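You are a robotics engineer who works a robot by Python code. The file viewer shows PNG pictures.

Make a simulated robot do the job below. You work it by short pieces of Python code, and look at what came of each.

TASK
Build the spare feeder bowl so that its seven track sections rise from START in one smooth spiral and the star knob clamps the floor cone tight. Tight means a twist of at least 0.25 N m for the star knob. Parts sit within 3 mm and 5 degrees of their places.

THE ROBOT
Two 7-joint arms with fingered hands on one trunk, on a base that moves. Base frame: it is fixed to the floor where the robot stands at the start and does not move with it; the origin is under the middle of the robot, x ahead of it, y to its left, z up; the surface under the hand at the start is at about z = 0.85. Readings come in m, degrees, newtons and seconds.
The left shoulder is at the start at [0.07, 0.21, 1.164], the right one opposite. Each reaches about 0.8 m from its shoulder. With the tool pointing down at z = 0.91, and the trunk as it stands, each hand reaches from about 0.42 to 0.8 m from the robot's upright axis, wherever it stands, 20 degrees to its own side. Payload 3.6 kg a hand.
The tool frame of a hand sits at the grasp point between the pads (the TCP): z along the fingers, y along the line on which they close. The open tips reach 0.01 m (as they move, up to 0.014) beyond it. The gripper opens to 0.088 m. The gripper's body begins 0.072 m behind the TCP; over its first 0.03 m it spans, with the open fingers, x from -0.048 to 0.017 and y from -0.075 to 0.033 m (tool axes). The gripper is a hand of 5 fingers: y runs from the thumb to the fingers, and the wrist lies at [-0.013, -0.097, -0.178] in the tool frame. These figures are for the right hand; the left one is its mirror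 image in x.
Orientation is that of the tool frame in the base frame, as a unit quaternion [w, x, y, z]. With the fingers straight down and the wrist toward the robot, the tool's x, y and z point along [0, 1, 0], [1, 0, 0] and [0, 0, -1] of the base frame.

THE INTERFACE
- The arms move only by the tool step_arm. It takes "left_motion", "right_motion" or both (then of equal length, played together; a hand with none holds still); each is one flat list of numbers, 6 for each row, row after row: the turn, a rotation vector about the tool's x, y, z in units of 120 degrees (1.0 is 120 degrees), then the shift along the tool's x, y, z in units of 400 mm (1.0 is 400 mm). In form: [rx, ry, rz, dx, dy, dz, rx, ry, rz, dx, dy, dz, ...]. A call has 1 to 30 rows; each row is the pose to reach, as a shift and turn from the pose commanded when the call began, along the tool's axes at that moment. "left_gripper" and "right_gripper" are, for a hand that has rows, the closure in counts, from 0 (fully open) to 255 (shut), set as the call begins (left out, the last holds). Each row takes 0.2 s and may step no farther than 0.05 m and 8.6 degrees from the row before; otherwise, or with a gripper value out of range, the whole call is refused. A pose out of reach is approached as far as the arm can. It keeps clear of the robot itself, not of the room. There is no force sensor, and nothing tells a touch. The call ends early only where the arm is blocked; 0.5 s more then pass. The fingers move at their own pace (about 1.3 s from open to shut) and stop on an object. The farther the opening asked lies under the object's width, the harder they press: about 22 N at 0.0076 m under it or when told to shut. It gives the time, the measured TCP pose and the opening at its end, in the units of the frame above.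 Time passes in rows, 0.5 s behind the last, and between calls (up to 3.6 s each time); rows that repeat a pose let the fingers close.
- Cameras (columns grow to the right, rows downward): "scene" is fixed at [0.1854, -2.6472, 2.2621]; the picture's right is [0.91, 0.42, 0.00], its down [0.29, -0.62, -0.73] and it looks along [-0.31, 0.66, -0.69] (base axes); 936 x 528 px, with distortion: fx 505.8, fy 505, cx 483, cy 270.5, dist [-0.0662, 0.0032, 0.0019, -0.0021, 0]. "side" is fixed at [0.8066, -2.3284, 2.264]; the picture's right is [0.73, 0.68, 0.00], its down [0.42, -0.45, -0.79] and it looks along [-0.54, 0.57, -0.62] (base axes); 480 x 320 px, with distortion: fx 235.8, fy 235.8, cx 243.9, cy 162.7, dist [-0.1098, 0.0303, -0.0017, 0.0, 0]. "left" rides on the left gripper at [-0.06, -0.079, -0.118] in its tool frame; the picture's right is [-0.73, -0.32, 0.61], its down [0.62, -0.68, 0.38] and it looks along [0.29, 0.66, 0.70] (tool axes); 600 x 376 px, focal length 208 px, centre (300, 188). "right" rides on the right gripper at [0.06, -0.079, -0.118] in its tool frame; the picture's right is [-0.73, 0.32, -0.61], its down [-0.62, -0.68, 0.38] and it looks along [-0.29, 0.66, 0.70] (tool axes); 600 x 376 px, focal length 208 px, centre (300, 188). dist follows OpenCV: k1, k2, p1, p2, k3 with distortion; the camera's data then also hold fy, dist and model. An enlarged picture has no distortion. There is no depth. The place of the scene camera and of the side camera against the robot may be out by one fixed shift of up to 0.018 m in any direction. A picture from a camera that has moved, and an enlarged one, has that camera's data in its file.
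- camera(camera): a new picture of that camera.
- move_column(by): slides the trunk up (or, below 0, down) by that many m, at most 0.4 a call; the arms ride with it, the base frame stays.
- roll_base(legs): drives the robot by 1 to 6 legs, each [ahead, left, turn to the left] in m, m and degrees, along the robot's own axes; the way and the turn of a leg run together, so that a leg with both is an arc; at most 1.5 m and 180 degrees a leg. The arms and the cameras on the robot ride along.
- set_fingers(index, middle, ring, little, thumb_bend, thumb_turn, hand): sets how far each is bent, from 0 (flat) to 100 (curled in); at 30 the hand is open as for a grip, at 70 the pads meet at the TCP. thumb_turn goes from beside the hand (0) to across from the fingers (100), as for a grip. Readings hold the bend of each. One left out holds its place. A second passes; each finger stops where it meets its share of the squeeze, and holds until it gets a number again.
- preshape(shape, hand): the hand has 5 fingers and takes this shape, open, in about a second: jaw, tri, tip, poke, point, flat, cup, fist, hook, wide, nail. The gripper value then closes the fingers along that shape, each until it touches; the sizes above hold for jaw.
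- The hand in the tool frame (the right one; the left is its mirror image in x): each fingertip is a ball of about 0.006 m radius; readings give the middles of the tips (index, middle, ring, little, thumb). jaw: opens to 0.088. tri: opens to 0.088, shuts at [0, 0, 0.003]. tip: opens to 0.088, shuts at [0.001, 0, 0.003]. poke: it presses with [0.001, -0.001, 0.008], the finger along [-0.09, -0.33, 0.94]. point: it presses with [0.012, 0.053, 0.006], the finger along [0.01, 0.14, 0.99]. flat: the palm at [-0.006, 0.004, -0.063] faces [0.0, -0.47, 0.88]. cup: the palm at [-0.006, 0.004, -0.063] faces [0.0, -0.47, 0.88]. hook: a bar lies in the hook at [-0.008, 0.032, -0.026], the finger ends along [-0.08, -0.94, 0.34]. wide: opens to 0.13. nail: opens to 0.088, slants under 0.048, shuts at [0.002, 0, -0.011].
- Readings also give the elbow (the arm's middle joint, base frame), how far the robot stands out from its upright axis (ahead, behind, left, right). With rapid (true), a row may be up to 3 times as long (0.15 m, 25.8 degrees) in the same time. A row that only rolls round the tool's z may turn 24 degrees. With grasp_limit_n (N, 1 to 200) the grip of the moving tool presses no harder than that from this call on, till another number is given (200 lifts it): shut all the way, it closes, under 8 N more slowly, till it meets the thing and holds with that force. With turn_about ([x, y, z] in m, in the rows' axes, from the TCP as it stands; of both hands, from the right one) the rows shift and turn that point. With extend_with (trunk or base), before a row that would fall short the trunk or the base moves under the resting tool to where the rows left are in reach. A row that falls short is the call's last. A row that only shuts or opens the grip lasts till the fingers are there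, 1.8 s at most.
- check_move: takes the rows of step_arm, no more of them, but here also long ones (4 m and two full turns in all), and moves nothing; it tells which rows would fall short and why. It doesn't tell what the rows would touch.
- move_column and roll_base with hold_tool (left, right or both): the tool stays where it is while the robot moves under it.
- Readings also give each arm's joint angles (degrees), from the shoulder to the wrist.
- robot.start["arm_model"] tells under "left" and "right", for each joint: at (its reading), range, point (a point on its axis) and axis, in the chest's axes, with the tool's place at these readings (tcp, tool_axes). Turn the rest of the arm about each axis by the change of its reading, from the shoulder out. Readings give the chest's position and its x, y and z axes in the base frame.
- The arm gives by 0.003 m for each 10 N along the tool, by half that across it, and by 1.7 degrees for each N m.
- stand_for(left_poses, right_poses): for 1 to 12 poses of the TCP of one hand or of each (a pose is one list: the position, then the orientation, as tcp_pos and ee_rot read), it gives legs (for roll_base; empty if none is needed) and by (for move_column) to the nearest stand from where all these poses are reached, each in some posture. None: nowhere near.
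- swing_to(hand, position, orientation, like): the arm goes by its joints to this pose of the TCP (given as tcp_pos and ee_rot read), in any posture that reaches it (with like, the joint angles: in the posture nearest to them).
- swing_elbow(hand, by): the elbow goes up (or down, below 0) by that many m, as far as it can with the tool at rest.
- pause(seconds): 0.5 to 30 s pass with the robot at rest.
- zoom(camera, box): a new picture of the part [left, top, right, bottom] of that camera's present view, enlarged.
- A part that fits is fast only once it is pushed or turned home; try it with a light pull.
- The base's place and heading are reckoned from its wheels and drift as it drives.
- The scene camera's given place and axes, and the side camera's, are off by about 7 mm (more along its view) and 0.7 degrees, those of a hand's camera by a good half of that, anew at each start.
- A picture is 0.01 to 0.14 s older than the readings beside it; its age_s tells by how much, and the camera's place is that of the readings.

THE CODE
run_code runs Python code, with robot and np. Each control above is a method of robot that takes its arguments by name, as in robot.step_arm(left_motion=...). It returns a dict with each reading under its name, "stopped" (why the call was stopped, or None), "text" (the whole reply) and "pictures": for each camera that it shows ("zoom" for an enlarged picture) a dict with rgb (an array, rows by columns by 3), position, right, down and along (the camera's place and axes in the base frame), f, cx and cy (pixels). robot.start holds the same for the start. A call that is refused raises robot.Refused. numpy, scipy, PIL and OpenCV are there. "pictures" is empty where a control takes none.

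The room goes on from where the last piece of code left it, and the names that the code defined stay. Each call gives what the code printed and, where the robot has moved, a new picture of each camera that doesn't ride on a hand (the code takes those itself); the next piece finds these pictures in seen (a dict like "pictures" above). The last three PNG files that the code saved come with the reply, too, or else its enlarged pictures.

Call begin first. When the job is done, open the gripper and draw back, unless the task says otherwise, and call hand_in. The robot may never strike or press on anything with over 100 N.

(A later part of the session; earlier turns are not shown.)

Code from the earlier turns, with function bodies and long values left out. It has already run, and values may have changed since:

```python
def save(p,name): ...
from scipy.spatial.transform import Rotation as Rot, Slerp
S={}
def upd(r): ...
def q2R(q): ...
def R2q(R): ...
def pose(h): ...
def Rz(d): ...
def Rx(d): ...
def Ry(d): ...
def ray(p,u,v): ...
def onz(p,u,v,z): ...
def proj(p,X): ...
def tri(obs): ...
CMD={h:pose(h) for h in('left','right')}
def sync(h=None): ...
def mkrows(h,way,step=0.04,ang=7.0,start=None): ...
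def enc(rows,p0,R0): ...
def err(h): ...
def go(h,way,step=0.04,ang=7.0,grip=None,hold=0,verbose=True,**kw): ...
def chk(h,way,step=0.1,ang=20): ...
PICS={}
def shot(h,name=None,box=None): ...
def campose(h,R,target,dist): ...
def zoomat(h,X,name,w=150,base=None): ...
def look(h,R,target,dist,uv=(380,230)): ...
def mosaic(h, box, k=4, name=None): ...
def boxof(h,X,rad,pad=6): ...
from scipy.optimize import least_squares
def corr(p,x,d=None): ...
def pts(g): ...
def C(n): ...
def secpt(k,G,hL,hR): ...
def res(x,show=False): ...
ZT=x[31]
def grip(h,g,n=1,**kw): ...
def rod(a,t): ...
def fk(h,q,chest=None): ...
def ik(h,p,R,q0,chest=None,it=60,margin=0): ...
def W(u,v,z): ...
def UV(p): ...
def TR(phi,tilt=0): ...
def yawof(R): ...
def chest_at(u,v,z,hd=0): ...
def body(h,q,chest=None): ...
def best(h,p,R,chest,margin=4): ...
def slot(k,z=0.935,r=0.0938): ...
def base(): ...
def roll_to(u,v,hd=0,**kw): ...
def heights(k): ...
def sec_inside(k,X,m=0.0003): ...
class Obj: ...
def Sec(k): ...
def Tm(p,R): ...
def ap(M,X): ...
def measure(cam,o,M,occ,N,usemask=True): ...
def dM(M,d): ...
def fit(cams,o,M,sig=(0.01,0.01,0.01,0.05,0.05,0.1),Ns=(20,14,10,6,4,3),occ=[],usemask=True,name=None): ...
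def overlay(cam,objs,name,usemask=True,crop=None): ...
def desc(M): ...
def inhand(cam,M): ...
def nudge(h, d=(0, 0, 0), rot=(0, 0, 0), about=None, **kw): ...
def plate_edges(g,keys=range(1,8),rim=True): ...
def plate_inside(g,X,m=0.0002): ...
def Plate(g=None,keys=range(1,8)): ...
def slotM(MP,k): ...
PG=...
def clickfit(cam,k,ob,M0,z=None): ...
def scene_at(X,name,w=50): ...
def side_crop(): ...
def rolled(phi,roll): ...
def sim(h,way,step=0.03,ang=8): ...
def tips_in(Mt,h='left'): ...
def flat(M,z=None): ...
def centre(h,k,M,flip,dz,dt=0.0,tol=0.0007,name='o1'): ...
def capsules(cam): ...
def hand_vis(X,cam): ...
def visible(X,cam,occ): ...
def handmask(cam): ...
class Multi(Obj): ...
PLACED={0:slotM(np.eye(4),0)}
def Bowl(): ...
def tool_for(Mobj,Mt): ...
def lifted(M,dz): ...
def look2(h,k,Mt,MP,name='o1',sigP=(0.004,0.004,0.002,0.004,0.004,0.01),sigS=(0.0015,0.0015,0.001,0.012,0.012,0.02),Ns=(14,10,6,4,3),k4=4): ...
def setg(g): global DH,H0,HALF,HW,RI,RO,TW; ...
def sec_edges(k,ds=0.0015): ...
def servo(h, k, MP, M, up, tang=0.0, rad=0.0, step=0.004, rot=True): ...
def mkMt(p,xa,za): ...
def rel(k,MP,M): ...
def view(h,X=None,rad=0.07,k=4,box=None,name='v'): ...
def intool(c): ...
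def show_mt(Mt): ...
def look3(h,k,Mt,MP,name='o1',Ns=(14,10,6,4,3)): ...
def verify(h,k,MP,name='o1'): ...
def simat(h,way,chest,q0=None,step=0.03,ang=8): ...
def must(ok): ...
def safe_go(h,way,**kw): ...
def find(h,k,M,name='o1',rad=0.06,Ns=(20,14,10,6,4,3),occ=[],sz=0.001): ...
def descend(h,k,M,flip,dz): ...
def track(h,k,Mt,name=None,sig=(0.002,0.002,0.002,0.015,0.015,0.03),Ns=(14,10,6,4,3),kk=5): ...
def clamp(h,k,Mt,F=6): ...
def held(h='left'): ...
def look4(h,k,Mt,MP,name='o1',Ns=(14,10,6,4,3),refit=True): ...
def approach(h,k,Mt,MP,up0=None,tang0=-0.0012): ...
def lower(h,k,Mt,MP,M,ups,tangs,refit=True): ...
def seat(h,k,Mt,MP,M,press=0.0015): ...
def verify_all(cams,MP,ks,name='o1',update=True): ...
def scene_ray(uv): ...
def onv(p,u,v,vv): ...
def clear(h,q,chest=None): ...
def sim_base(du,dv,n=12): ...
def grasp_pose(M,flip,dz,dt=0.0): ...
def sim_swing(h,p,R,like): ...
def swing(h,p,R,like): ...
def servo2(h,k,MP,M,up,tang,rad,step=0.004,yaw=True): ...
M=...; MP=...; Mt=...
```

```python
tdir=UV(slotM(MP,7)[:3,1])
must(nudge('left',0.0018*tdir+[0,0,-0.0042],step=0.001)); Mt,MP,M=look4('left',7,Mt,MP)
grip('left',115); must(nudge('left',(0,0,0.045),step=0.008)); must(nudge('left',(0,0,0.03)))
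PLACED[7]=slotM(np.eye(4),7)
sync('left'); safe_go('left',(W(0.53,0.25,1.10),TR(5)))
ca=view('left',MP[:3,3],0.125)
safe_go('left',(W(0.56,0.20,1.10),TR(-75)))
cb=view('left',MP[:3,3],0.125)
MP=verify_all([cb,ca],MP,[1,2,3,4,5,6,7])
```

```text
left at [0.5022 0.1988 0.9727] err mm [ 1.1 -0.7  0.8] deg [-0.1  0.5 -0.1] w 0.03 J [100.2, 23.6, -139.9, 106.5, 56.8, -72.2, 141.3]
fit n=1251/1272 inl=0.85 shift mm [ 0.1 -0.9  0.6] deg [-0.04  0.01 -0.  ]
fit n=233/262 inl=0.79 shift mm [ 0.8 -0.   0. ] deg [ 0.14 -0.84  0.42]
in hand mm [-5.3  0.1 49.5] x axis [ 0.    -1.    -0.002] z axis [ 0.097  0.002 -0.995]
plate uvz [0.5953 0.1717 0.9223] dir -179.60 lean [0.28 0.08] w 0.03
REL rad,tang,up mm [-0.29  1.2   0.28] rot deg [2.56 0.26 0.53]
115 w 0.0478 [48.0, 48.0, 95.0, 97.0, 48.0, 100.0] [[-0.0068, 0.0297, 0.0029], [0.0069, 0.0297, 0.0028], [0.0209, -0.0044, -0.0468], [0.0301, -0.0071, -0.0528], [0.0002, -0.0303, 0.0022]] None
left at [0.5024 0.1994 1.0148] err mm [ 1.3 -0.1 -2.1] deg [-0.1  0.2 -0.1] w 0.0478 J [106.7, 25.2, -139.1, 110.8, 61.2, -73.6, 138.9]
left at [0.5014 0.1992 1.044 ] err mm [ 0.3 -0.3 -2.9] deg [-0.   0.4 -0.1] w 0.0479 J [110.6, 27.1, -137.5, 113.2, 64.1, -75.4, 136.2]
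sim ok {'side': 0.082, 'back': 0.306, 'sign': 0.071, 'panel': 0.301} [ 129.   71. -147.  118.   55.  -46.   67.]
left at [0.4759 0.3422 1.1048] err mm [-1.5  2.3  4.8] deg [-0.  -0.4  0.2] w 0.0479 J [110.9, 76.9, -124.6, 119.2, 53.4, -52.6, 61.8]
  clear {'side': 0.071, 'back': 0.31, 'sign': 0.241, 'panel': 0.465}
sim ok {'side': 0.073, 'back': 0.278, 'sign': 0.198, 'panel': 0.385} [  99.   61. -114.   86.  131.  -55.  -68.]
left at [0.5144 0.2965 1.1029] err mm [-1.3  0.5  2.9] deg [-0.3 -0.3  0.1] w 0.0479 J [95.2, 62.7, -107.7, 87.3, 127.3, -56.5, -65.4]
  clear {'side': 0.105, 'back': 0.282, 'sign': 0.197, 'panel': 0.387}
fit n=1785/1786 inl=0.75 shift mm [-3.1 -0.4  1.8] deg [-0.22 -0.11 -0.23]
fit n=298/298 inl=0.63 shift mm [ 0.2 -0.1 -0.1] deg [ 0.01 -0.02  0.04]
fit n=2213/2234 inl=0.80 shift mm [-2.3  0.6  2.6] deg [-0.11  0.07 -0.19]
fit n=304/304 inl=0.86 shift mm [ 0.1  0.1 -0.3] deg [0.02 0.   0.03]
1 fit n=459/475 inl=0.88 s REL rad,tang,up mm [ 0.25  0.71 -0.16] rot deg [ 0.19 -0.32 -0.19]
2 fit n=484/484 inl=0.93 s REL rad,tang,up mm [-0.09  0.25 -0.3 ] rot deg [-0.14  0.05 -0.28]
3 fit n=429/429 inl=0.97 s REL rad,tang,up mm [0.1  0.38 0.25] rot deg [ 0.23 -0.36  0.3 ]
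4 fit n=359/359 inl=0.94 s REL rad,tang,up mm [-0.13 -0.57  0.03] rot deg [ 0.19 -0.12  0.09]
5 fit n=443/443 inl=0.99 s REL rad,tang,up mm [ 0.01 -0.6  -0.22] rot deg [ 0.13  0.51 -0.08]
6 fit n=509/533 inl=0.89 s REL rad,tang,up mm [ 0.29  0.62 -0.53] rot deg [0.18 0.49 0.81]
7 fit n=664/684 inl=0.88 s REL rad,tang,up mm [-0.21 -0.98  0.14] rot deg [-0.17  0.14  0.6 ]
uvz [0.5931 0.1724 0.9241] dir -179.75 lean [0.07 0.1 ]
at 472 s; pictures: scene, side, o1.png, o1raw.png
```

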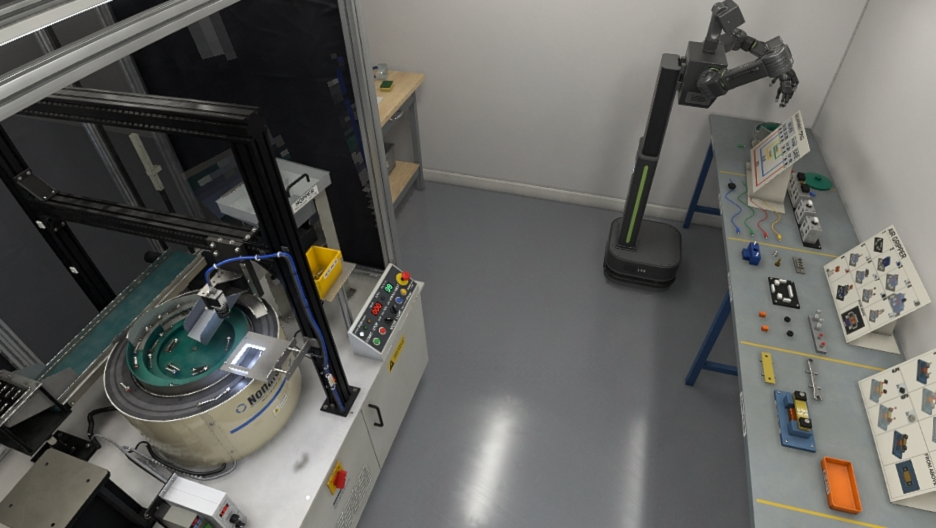

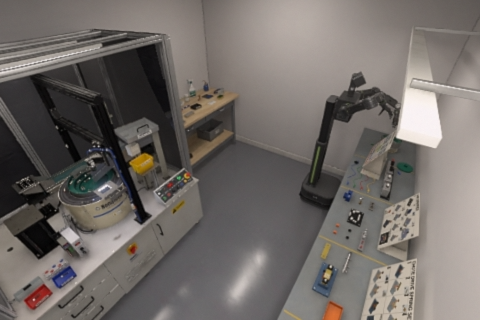

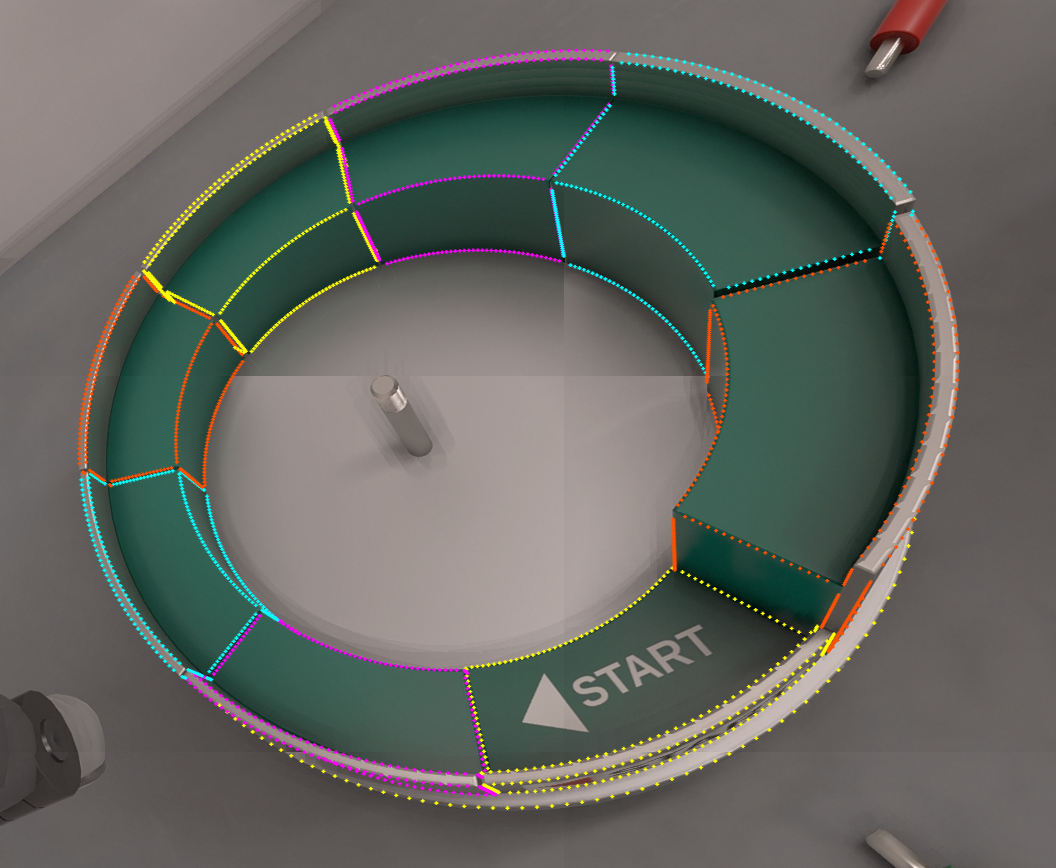

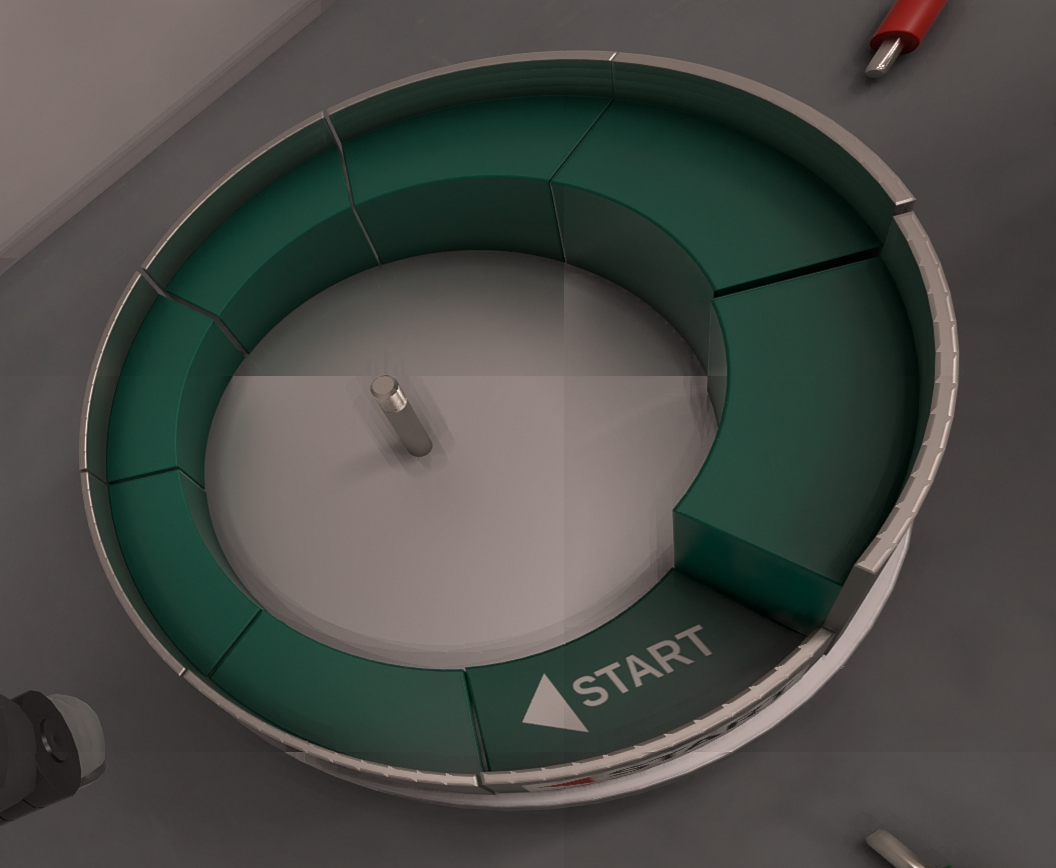

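```python
import inspect
print(base(), pose('left'))
r=robot.camera(camera='scene'); 
from PIL import Image
Image.fromarray(r['pictures']['scene']['rgb']).save('sc.png')
print(list(PICS.keys()))
```

```text
[ 0.0386 -0.0846  0.2   ] (array([0.5144, 0.2965, 1.1029]), array([[ 0.9041,  0.4272,  0.0052],
       [ 0.4273, -0.9041, -0.005 ],
       [ 0.0026,  0.0067, -1.    ]]))
['a1', 'a2', 'a3', 'b1', 'b2', 'b3', 'm1', 'c1', 'm2', 'c2', 'm3', 'c3', 'm4', 'd1', 'n1', 'd2', 'n2', 'd3', 'n3', 'd4', 'n4', 'd5', 'n5', 't1', 't2', 'zs', 'zs2', 'v', 's1', 's2', 'vr', 'v6', 'g1']
at 472 s; pictures: sc.png
```

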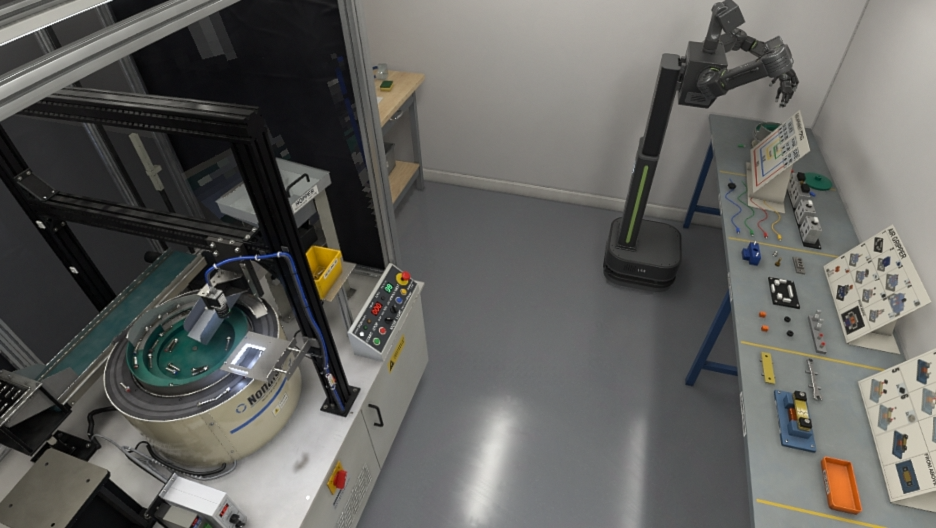

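```python
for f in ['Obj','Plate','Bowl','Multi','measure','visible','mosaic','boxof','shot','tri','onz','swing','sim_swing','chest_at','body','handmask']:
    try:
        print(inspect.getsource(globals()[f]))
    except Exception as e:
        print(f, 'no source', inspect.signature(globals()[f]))
scene_at(W(0.787,-0.125,0.87),'zc',60)
scene_at(W(0.345,-0.31,0.87),'zk',50)
save(PICS['g1'],'g1.png')
```

```text
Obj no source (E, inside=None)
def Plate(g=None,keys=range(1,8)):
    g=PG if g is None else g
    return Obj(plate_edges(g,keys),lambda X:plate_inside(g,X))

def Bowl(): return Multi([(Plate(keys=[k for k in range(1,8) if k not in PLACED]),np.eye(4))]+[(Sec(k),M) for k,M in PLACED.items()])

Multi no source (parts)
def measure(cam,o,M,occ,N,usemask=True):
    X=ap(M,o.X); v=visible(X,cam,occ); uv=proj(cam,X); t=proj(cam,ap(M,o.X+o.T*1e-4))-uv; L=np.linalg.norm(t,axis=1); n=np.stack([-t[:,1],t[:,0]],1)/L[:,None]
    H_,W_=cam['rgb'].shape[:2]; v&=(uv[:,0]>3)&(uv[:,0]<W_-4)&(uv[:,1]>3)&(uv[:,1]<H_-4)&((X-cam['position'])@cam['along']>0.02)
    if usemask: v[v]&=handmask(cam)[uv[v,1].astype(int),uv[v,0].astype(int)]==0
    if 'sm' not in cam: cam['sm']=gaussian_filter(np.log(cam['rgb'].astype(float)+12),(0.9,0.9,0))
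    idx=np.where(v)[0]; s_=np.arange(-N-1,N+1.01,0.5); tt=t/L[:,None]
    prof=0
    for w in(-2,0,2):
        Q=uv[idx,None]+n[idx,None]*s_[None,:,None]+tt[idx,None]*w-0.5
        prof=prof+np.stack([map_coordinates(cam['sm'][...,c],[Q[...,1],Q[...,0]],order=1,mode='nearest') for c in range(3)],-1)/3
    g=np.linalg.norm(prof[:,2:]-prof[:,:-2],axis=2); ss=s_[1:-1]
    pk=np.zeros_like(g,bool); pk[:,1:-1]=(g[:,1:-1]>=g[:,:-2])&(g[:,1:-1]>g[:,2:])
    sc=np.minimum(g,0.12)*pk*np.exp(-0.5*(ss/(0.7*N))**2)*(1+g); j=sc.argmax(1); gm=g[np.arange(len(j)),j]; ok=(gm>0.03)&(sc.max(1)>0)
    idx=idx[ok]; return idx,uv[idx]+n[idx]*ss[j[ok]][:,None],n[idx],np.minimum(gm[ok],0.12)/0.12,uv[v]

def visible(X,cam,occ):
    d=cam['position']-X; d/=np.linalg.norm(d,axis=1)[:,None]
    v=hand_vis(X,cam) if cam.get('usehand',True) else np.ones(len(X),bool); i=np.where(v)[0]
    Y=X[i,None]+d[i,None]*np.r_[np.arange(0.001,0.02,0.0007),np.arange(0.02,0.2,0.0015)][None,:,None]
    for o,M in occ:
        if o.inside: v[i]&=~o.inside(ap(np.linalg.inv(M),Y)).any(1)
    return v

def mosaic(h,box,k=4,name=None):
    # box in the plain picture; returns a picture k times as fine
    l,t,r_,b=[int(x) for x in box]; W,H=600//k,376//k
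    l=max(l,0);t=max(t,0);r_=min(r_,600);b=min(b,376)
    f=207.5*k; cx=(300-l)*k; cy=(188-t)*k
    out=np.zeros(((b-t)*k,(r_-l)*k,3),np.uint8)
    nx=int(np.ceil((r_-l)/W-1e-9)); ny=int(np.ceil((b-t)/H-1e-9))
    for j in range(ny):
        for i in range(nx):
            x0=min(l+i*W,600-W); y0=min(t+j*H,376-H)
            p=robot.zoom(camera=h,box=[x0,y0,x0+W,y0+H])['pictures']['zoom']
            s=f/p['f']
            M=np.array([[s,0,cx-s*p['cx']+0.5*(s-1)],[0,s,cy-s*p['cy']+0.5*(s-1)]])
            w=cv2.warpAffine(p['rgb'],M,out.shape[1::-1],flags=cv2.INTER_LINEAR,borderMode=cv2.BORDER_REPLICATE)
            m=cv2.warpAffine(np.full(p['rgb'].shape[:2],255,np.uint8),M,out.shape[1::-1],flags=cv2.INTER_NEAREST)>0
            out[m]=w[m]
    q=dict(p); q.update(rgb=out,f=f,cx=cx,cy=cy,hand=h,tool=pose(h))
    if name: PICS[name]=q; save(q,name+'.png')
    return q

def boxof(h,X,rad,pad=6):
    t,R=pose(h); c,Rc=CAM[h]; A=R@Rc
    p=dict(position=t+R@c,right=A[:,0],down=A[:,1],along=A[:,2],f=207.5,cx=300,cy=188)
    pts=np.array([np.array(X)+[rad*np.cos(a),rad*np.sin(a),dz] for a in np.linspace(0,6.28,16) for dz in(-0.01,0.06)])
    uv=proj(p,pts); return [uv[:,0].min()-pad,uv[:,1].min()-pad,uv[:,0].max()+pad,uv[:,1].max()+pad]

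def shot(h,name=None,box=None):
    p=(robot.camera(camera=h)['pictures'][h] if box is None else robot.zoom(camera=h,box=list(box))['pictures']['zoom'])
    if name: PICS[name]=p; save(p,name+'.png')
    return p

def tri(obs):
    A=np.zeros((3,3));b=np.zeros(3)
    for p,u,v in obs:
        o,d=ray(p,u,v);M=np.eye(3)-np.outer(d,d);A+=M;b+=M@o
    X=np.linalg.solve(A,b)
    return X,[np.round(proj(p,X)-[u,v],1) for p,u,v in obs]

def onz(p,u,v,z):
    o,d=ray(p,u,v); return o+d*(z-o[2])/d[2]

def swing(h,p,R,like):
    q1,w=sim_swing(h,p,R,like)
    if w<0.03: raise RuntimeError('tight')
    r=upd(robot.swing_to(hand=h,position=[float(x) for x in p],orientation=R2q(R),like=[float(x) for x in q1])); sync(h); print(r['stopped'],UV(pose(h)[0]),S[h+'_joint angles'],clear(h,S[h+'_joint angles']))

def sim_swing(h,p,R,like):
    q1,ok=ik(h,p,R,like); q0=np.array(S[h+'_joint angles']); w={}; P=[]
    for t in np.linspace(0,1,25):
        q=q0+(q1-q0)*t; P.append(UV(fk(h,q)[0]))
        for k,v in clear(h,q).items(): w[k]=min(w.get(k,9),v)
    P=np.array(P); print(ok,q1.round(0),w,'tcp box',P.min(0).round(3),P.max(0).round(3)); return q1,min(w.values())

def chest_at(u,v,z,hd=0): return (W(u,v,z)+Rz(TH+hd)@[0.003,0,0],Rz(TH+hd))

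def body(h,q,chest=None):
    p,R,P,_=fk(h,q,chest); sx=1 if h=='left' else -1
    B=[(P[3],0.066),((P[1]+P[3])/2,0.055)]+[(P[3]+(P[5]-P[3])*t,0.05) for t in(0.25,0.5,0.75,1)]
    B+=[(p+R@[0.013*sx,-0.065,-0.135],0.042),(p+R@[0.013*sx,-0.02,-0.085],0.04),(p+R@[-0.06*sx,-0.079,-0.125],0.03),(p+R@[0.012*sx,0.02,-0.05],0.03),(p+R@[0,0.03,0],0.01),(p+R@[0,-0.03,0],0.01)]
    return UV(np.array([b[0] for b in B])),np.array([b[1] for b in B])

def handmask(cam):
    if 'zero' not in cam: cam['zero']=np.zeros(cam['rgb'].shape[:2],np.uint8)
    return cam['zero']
at 472 s; pictures: zc.png, zk.png, g1.png
```

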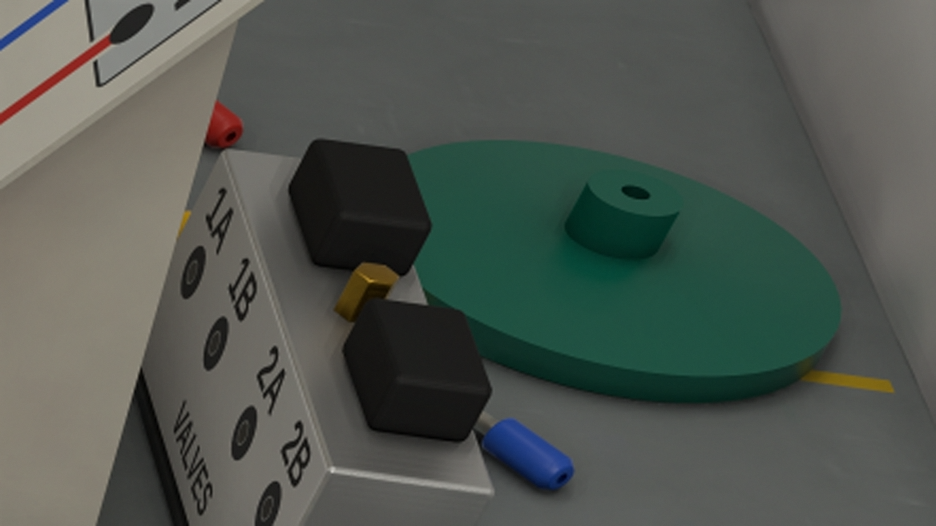

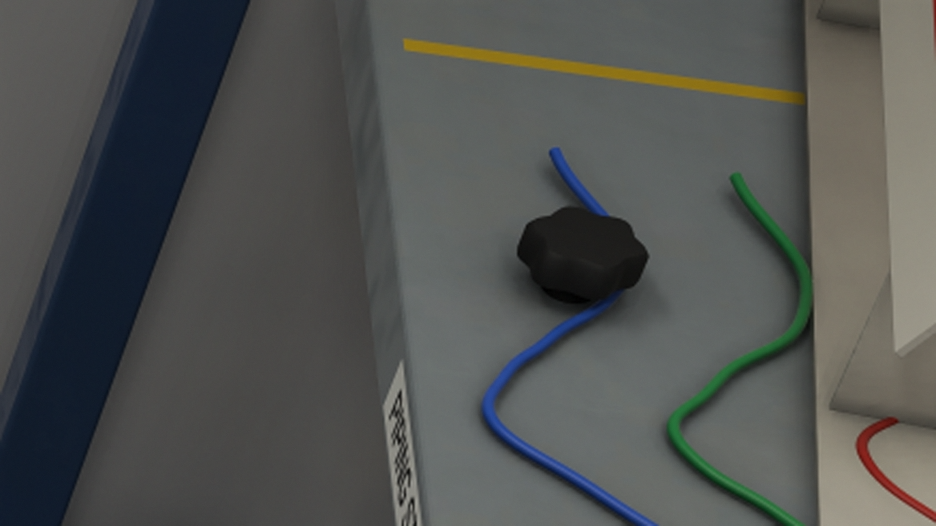

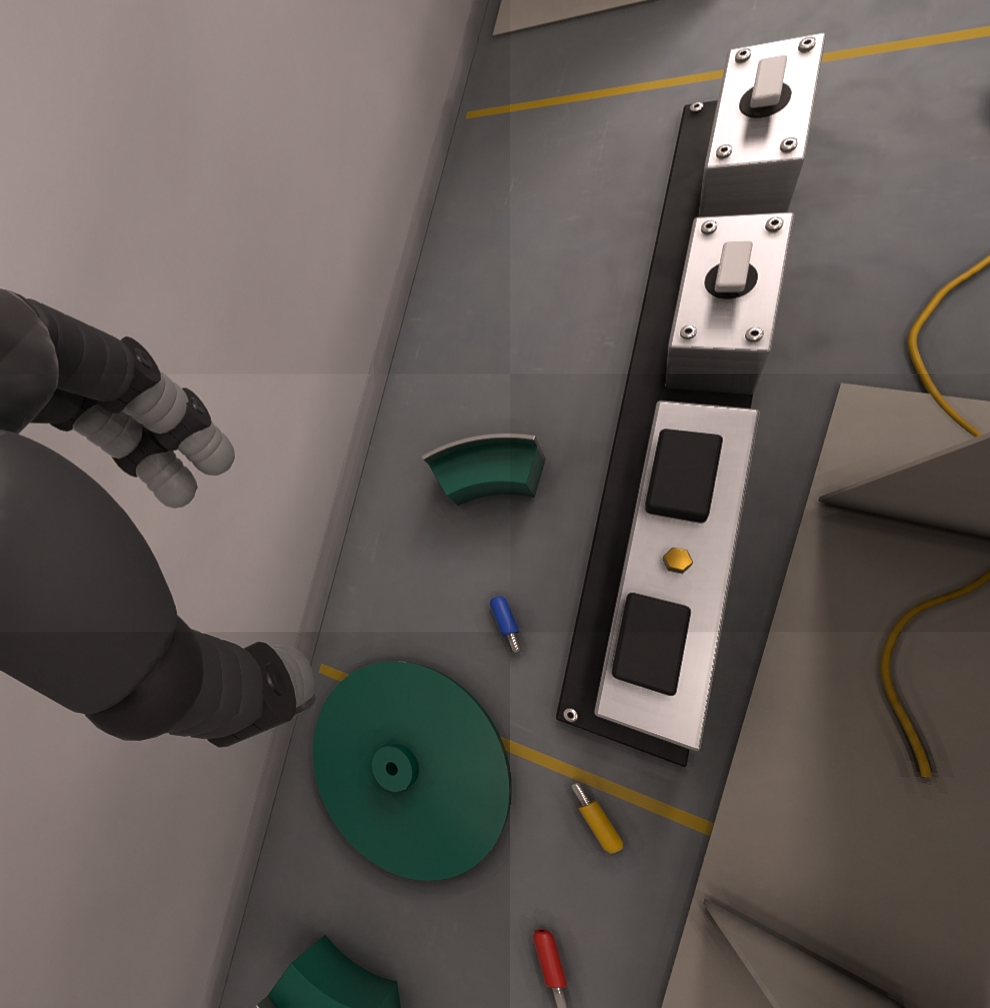

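```python
print(PG)
print(UV(MP[:3,3]))
print(S['left_joint angles'],S['chest position'])
for (bu,bv,hd,cz) in [(0.225,-0.085,0,1.336),(0.225,-0.085,-20,1.336),(0.225,-0.085,-45,1.336),(0.225,-0.085,-30,1.38),(0.225,-0.085,-45,1.38)]:
  for phi in(-70,-88,-110):
    print(bu,bv,hd,cz,phi,end=' ')
    simat('left',[(W(0.77,0.05,1.05),TR(phi)),(W(0.787,-0.125,1.0),TR(phi)),(W(0.787,-0.125,0.875),TR(phi))],chest_at(bu,bv,cz,hd))
```

```text
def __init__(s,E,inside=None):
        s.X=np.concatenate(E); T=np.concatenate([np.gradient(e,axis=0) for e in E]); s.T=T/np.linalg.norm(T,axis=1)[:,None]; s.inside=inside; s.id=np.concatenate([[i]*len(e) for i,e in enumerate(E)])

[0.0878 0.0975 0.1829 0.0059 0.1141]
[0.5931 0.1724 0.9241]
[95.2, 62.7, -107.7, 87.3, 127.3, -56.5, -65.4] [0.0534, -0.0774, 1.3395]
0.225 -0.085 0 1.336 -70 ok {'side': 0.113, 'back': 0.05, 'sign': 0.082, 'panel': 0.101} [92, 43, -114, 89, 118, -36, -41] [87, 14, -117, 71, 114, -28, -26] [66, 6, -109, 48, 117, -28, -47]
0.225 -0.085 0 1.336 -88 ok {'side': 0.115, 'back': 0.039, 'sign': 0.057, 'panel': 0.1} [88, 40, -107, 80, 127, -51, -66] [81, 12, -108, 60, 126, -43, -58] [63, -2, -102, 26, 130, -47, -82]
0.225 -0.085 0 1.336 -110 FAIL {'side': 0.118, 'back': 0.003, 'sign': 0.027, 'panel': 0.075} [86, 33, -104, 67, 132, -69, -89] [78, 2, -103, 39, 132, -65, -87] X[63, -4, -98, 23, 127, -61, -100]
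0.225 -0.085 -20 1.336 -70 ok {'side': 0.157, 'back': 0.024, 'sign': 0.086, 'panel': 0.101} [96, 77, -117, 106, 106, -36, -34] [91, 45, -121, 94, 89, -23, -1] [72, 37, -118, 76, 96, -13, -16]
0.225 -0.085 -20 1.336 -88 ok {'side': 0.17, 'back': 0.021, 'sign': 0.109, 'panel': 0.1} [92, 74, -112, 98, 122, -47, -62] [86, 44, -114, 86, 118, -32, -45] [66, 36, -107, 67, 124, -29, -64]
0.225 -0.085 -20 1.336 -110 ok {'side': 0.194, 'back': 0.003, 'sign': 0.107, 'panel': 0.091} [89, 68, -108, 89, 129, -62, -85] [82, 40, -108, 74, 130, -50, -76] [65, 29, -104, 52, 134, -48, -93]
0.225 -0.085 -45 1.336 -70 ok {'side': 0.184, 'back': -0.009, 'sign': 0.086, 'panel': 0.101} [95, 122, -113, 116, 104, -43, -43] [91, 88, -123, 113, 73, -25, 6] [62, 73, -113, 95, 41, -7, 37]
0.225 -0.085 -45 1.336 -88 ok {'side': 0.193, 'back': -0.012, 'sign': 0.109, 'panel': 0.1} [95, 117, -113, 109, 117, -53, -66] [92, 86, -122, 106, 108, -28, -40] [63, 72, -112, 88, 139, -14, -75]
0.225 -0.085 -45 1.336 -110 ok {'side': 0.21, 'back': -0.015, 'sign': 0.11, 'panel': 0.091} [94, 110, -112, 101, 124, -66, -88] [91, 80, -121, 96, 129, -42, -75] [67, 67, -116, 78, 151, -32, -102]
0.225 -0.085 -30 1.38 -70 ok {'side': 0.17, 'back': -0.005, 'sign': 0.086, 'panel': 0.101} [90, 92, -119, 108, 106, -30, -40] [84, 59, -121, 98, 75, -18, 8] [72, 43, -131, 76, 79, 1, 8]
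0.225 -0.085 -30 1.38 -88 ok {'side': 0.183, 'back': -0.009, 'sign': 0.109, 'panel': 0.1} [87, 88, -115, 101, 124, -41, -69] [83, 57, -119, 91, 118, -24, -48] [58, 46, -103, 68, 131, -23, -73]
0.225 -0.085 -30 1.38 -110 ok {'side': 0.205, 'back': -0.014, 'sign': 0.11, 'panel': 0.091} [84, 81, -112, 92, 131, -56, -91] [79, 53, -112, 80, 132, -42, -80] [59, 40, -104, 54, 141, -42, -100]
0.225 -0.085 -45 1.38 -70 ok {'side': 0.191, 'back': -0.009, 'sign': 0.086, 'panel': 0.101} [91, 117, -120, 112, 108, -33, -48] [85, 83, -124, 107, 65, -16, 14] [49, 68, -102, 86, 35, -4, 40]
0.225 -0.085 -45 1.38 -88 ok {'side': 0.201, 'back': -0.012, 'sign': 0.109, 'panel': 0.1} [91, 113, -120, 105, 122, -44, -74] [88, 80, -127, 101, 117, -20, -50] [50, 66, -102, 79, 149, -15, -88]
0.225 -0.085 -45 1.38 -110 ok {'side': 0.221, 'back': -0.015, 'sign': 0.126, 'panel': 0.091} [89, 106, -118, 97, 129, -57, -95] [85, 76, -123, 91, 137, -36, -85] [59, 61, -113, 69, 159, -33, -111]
at 472 s; pictures: none, as the robot has not moved
```

```python
safe_go('left',(W(0.56,0.10,1.09),TR(-70)))
w=sim_base(0.186,0)
assert w>0.02
roll_to(0.225,-0.085,0)
print(UV(pose('left')[0]),clear('left',S['left_joint angles']),clear('right',S['right_joint angles']))
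safe_go('left',(W(0.775,0.0,1.0),TR(-70)))
c1=view('left',W(0.787,-0.125,0.86),0.095,k=4,name='k1'); save(c1,'k1.png')
```

```text
sim ok {'side': 0.113, 'back': 0.277, 'sign': 0.099, 'panel': 0.291} [  97.   53. -112.   95.  118.  -43.  -44.]
left at [0.5335 0.198  1.0944] err mm [0.1 0.4 4.4] deg [-0.1 -0.4 -0.1] w 0.0479 J [99.4, 53.8, -114.6, 97.0, 119.2, -41.5, -43.5]
  clear {'side': 0.133, 'back': 0.28, 'sign': 0.099, 'panel': 0.293}
{'lside': 0.133, 'lback': 0.094, 'lsign': 0.099, 'lpanel': 0.286, 'rside': 0.596, 'rback': 0.211, 'rsign': 0.13, 'rpanel': 0.351}
base [ 0.2253 -0.0883  0.3   ] None out [0.576, 0.267, 0.518, 0.426] chest z 1.3366
[0.744  0.0994 1.096 ] {'side': 0.134, 'back': 0.097, 'sign': 0.181, 'panel': 0.295} {'side': 0.597, 'back': 0.214, 'sign': 0.131, 'panel': 0.353}
sim ok {'side': 0.149, 'back': 0.062, 'sign': 0.12, 'panel': 0.19} [  87.   33. -115.   81.  118.  -30.  -41.]
left at [0.768  0.1388 0.9996] err mm [ 5.2  1.6 -0.4] deg [-0.1 -0.1 -0.2] w 0.0479 J [85.7, 33.4, -114.1, 81.4, 115.9, -30.7, -40.0]
  clear {'side': 0.219, 'back': 0.06, 'sign': 0.121, 'panel': 0.191}
at 478 s; pictures: scene, side, k1.png
```

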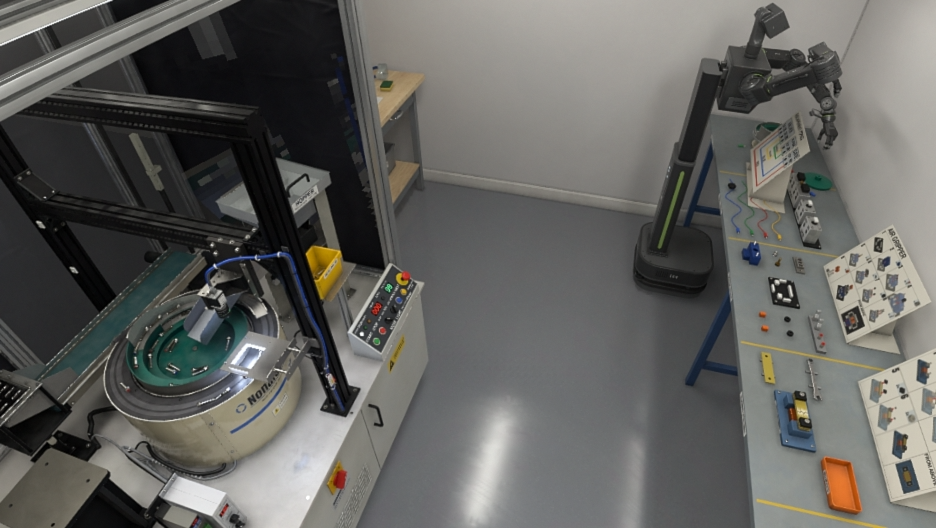

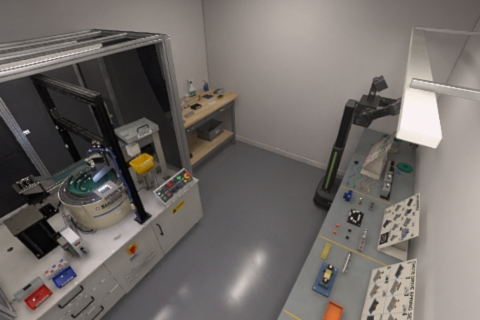

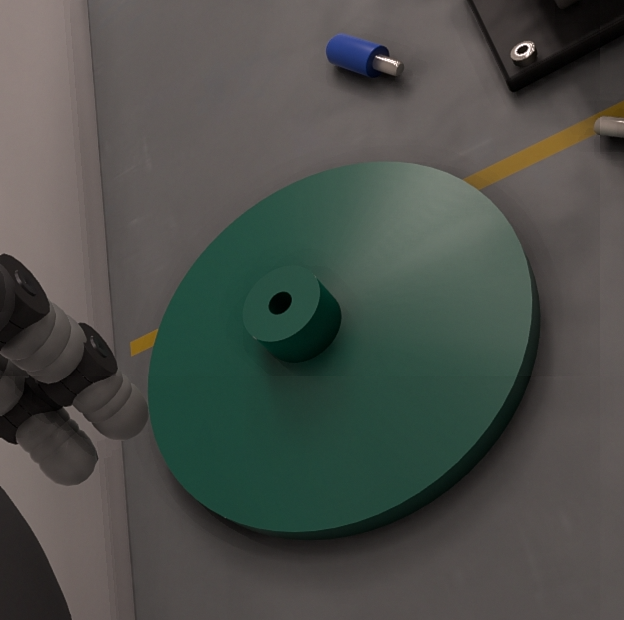

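```python
safe_go('left',(W(0.785,-0.11,0.96),TR(-70)))
c2=view('left',W(0.787,-0.125,0.86),0.095,k=4,name='k2'); save(c2,'k2.png')
def circ(r,z,n): a=np.linspace(0,2*np.pi,n,endpoint=False); return np.stack([r*np.cos(a),r*np.sin(a),z+0*a],1)
def cone_inside(g,X,m=0.0002):
    R_,h1,rb,h2,h3,rh=g; r=np.hypot(X[...,0],X[...,1]); z=X[...,2]
    return (r>rh+m)&(z>m)&(((r<R_-m)&(z<h1+(h2-h1)*(R_-r)/(R_-rb)-m))|((r<rb-m)&(z<h3-m)))
def Cone(g=None):
    g=CG if g is None else g; R_,h1,rb,h2,h3,rh=g
    return Obj([circ(R_,h1,160),circ(R_,0,160),circ(rb,h2,60),circ(rb,h3,60),circ(rh,h3,30)],lambda X:cone_inside(g,X))
X,e=tri([(c1,280,303)]+[(C('g1'),392,769)]); print(UV(X),e)
print(UV(onz(c1,280,303,0.886)))
```

```text
sim ok {'side': 0.24, 'back': 0.052, 'sign': 0.098, 'panel': 0.119} [  81.   14. -116.   67.  114.  -26.  -33.]
left at [0.7983 0.0298 0.9581] err mm [ 6.2 -1.  -1.9] deg [ 0.  -0.  -0.2] w 0.0479 J [81.0, 14.0, -115.2, 66.4, 114.7, -27.3, -33.2]
  clear {'side': 0.318, 'back': 0.047, 'sign': 0.101, 'panel': 0.122}
[ 0.7843 -0.1198  0.8958] [array([ 0.3, -0.1]), array([-0.2, -0. ])]
[ 0.7881 -0.1275  0.886 ]
at 479 s; pictures: scene, side, k2.png
```

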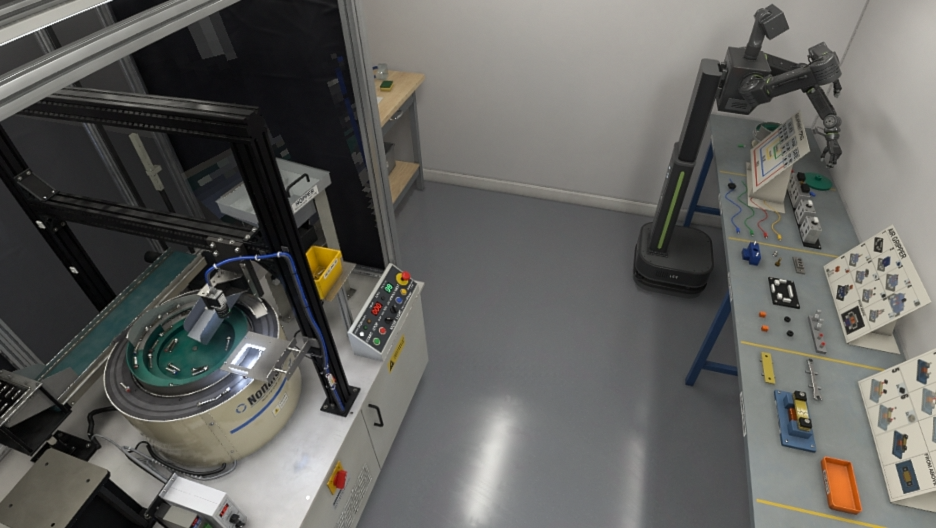

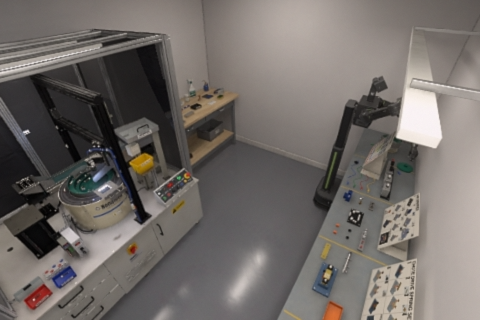

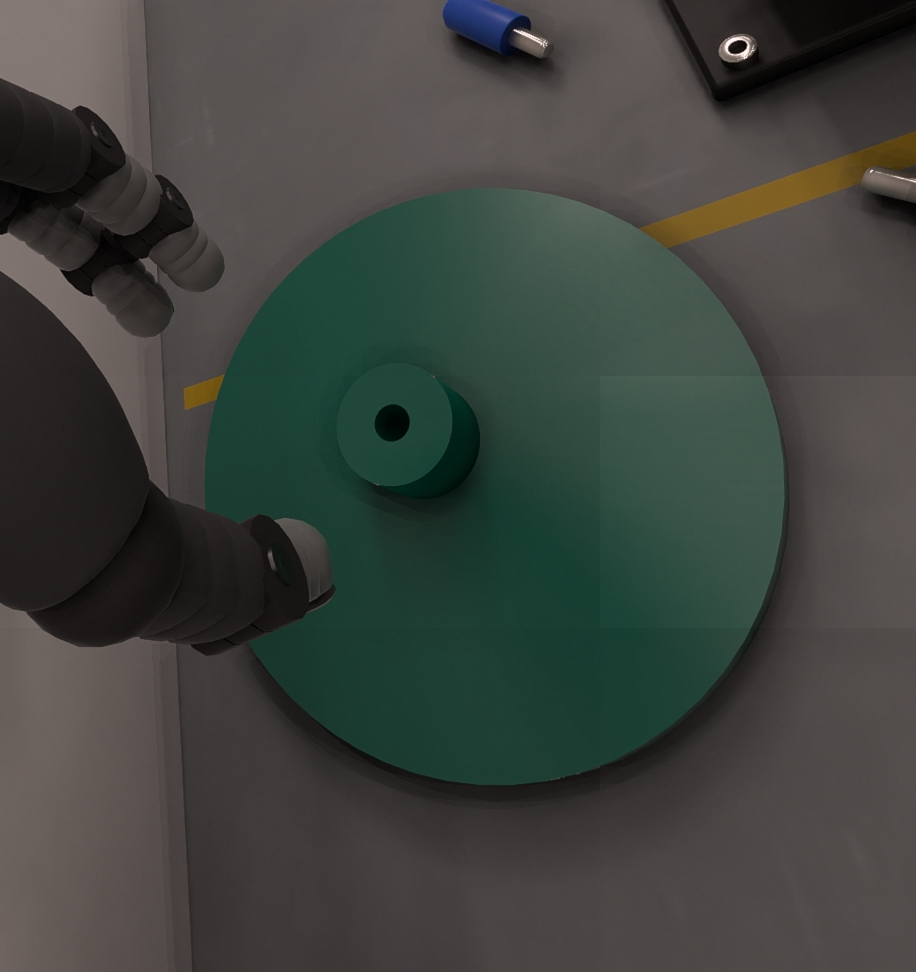

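```python
X,e=tri([(c1,280,303),(c2,392,423)]); print(UV(X),e)
CG=np.array([0.076,0.011,0.014,0.022,X[2]-ZT,0.0043])
Ms=[Tm([X[0],X[1],ZT],np.eye(3)) for c in(c1,c2)]
def fit_shape(cams,mk,g,M,Ns=(24,16,10,6,4,3,3),gs=0.005,occ=[]):
    n=len(g); x=np.zeros(n+3+3*len(cams))
    def Mi(x,i): return dM(M,np.r_[x[n:n+3]+x[n+3+3*i:n+6+3*i],0,0,0])
    for N in Ns:
      for rep in range(2):
        o=mk(g+x[:n]); ms=[measure(c,o,Mi(x,i),[(o,Mi(x,i))]+occ,N) for i,c in enumerate(cams)]; fs=max(0.7,N/4)
        def rs(x):
            o=mk(g+x[:n]); out=[]
            for i,(c,(idx,q,nn,w,_)) in enumerate(zip(cams,ms)):
                e=((proj(c,ap(Mi(x,i),o.X[idx]))-q)*nn).sum(1); out.append(np.sign(e)*np.sqrt(np.log1p((e/fs)**2)*w)*0.35)
            return np.concatenate(out+[x[:n]/gs,x[n:n+3]/[0.01,0.01,0.001],x[n+3:]/0.0007])
        x=least_squares(rs,x,x_scale=1e-3,max_nfev=15).x
    print('shape mm',((g+x[:n])*1000).round(2),[desc(Mi(x,i)) for i in range(len(cams))]); return g+x[:n],[Mi(x,i) for i in range(len(cams))]
CG,Ms=fit_shape([c1,c2],Cone,CG,Ms[0])
overlay(c1,[(Cone(),Ms[0])],'o1'); overlay(c2,[(Cone(),Ms[1])],'o2')
```

```text
[ 0.7875 -0.1265  0.8871] [array([ 0.6, -0.1]), array([-0.9,  0.1])]
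shape mm [75.97 10.71 15.1  19.17 37.01  4.44] ['uvz [ 0.7873 -0.1255  0.8513] dir -10.20 lean [0. 0.]', 'uvz [ 0.7869 -0.126   0.8512] dir -10.20 lean [0. 0.]']
at 479 s; pictures: o1.png, o2.png
```

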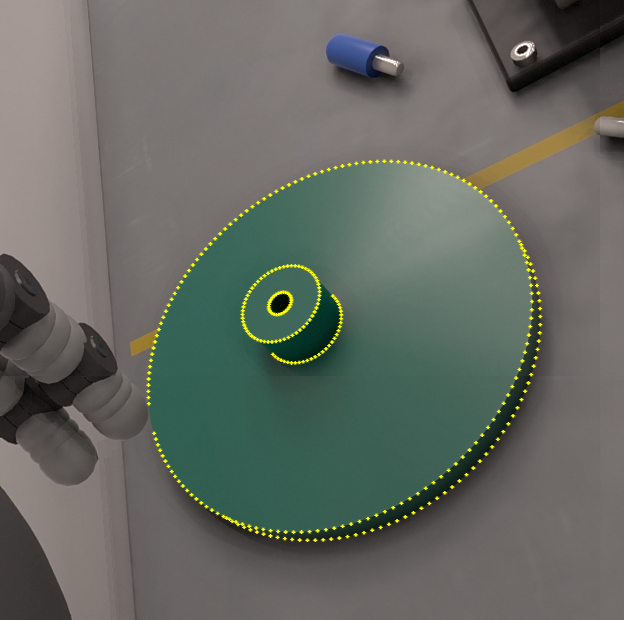

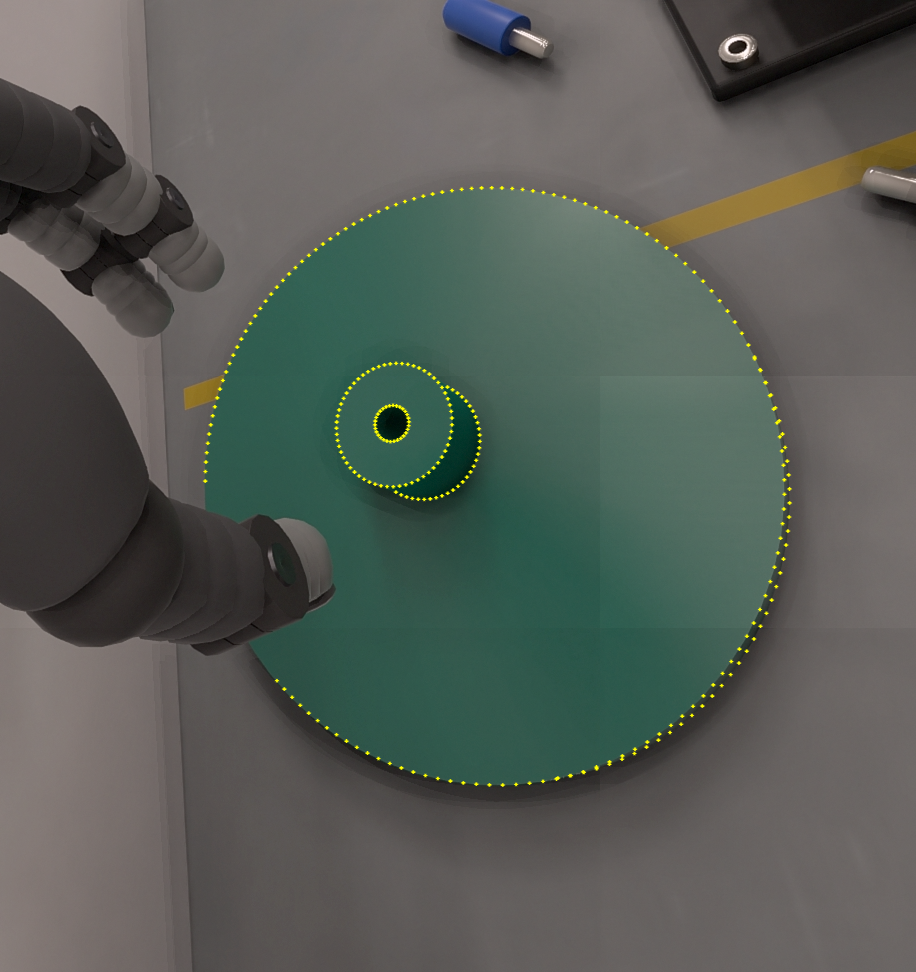

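```python
MC=Ms[1]; CONE=Cone()
def find_cone(M,name='v',sig=(0.003,0.003,0.002,0.004,0.004,1e-4),Ns=(14,8,4,3),occ=[]):
    c=view('left',M[:3,3]+[0,0,0.0],0.085,k=4,name=name); M=fit([c],CONE,M,sig=sig,Ns=Ns,occ=occ); print(desc(M)); Mt=inhand(c,M); return c,M,Mt
sync()
def steer(M,dz,phi,**kw):
    R=TR(phi); tgt=M[:3,3]+[0,0,dz]-R@[0,0.0007,0]; p,Rm=pose('left'); pc,Rc=CMD['left']
    must(go('left',(pc+tgt-p,R@Rm.T@Rc),**kw))
steer(MC,0.06,-70,step=0.02)
c,MC,Mt=find_cone(MC)
steer(MC,0.0305,-70,step=0.008)
c,MC,Mt=find_cone(MC); overlay(c,[(CONE,MC)],'o1'); print(S['left_fingertips'],clear('left',S['left_joint angles']))
```

```text
left at [0.796  0.0169 0.9106] err mm [-0.4  1.  -0.6] deg [ 0.  -0.1 -0.2] w 0.0479 J [74.0, 9.7, -114.5, 58.2, 116.0, -25.4, -38.6]
fit n=275/276 inl=0.97 shift mm [1.3 0.  0.5] deg [ 0.15 -0.22  0.  ]
uvz [ 0.7882 -0.126   0.8517] dir -10.20 lean [-0.22 -0.15]
in hand mm [ 1.   2.1 58.9] x axis [ 0.866  0.5   -0.001] z axis [-0.003  0.002 -1.   ]
left at [0.7958 0.0162 0.8825] err mm [-2.3  1.  -0.3] deg [0.1 0.3 0.1] w 0.0479 J [68.4, 7.3, -110.6, 50.6, 116.7, -26.9, -44.7]
fit n=258/258 inl=0.98 shift mm [-2.1 -0.3  0.5] deg [0.11 0.05 0.  ]
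uvz [ 0.7861 -0.1263  0.8522] dir -10.20 lean [-0.17 -0.26]
in hand mm [-0.3  1.4 30.3] x axis [ 0.862  0.507 -0.008] z axis [-0.01 -0.   -1.  ]
[[-0.0068, 0.0297, 0.0029], [0.0069, 0.0297, 0.0028], [0.0209, -0.0044, -0.0468], [0.0302, -0.0068, -0.0513], [0.0002, -0.0303, 0.0022]] {'side': 0.355, 'back': 0.051, 'sign': 0.081, 'panel': 0.103}
at 483 s; pictures: scene, side, o1.png
```

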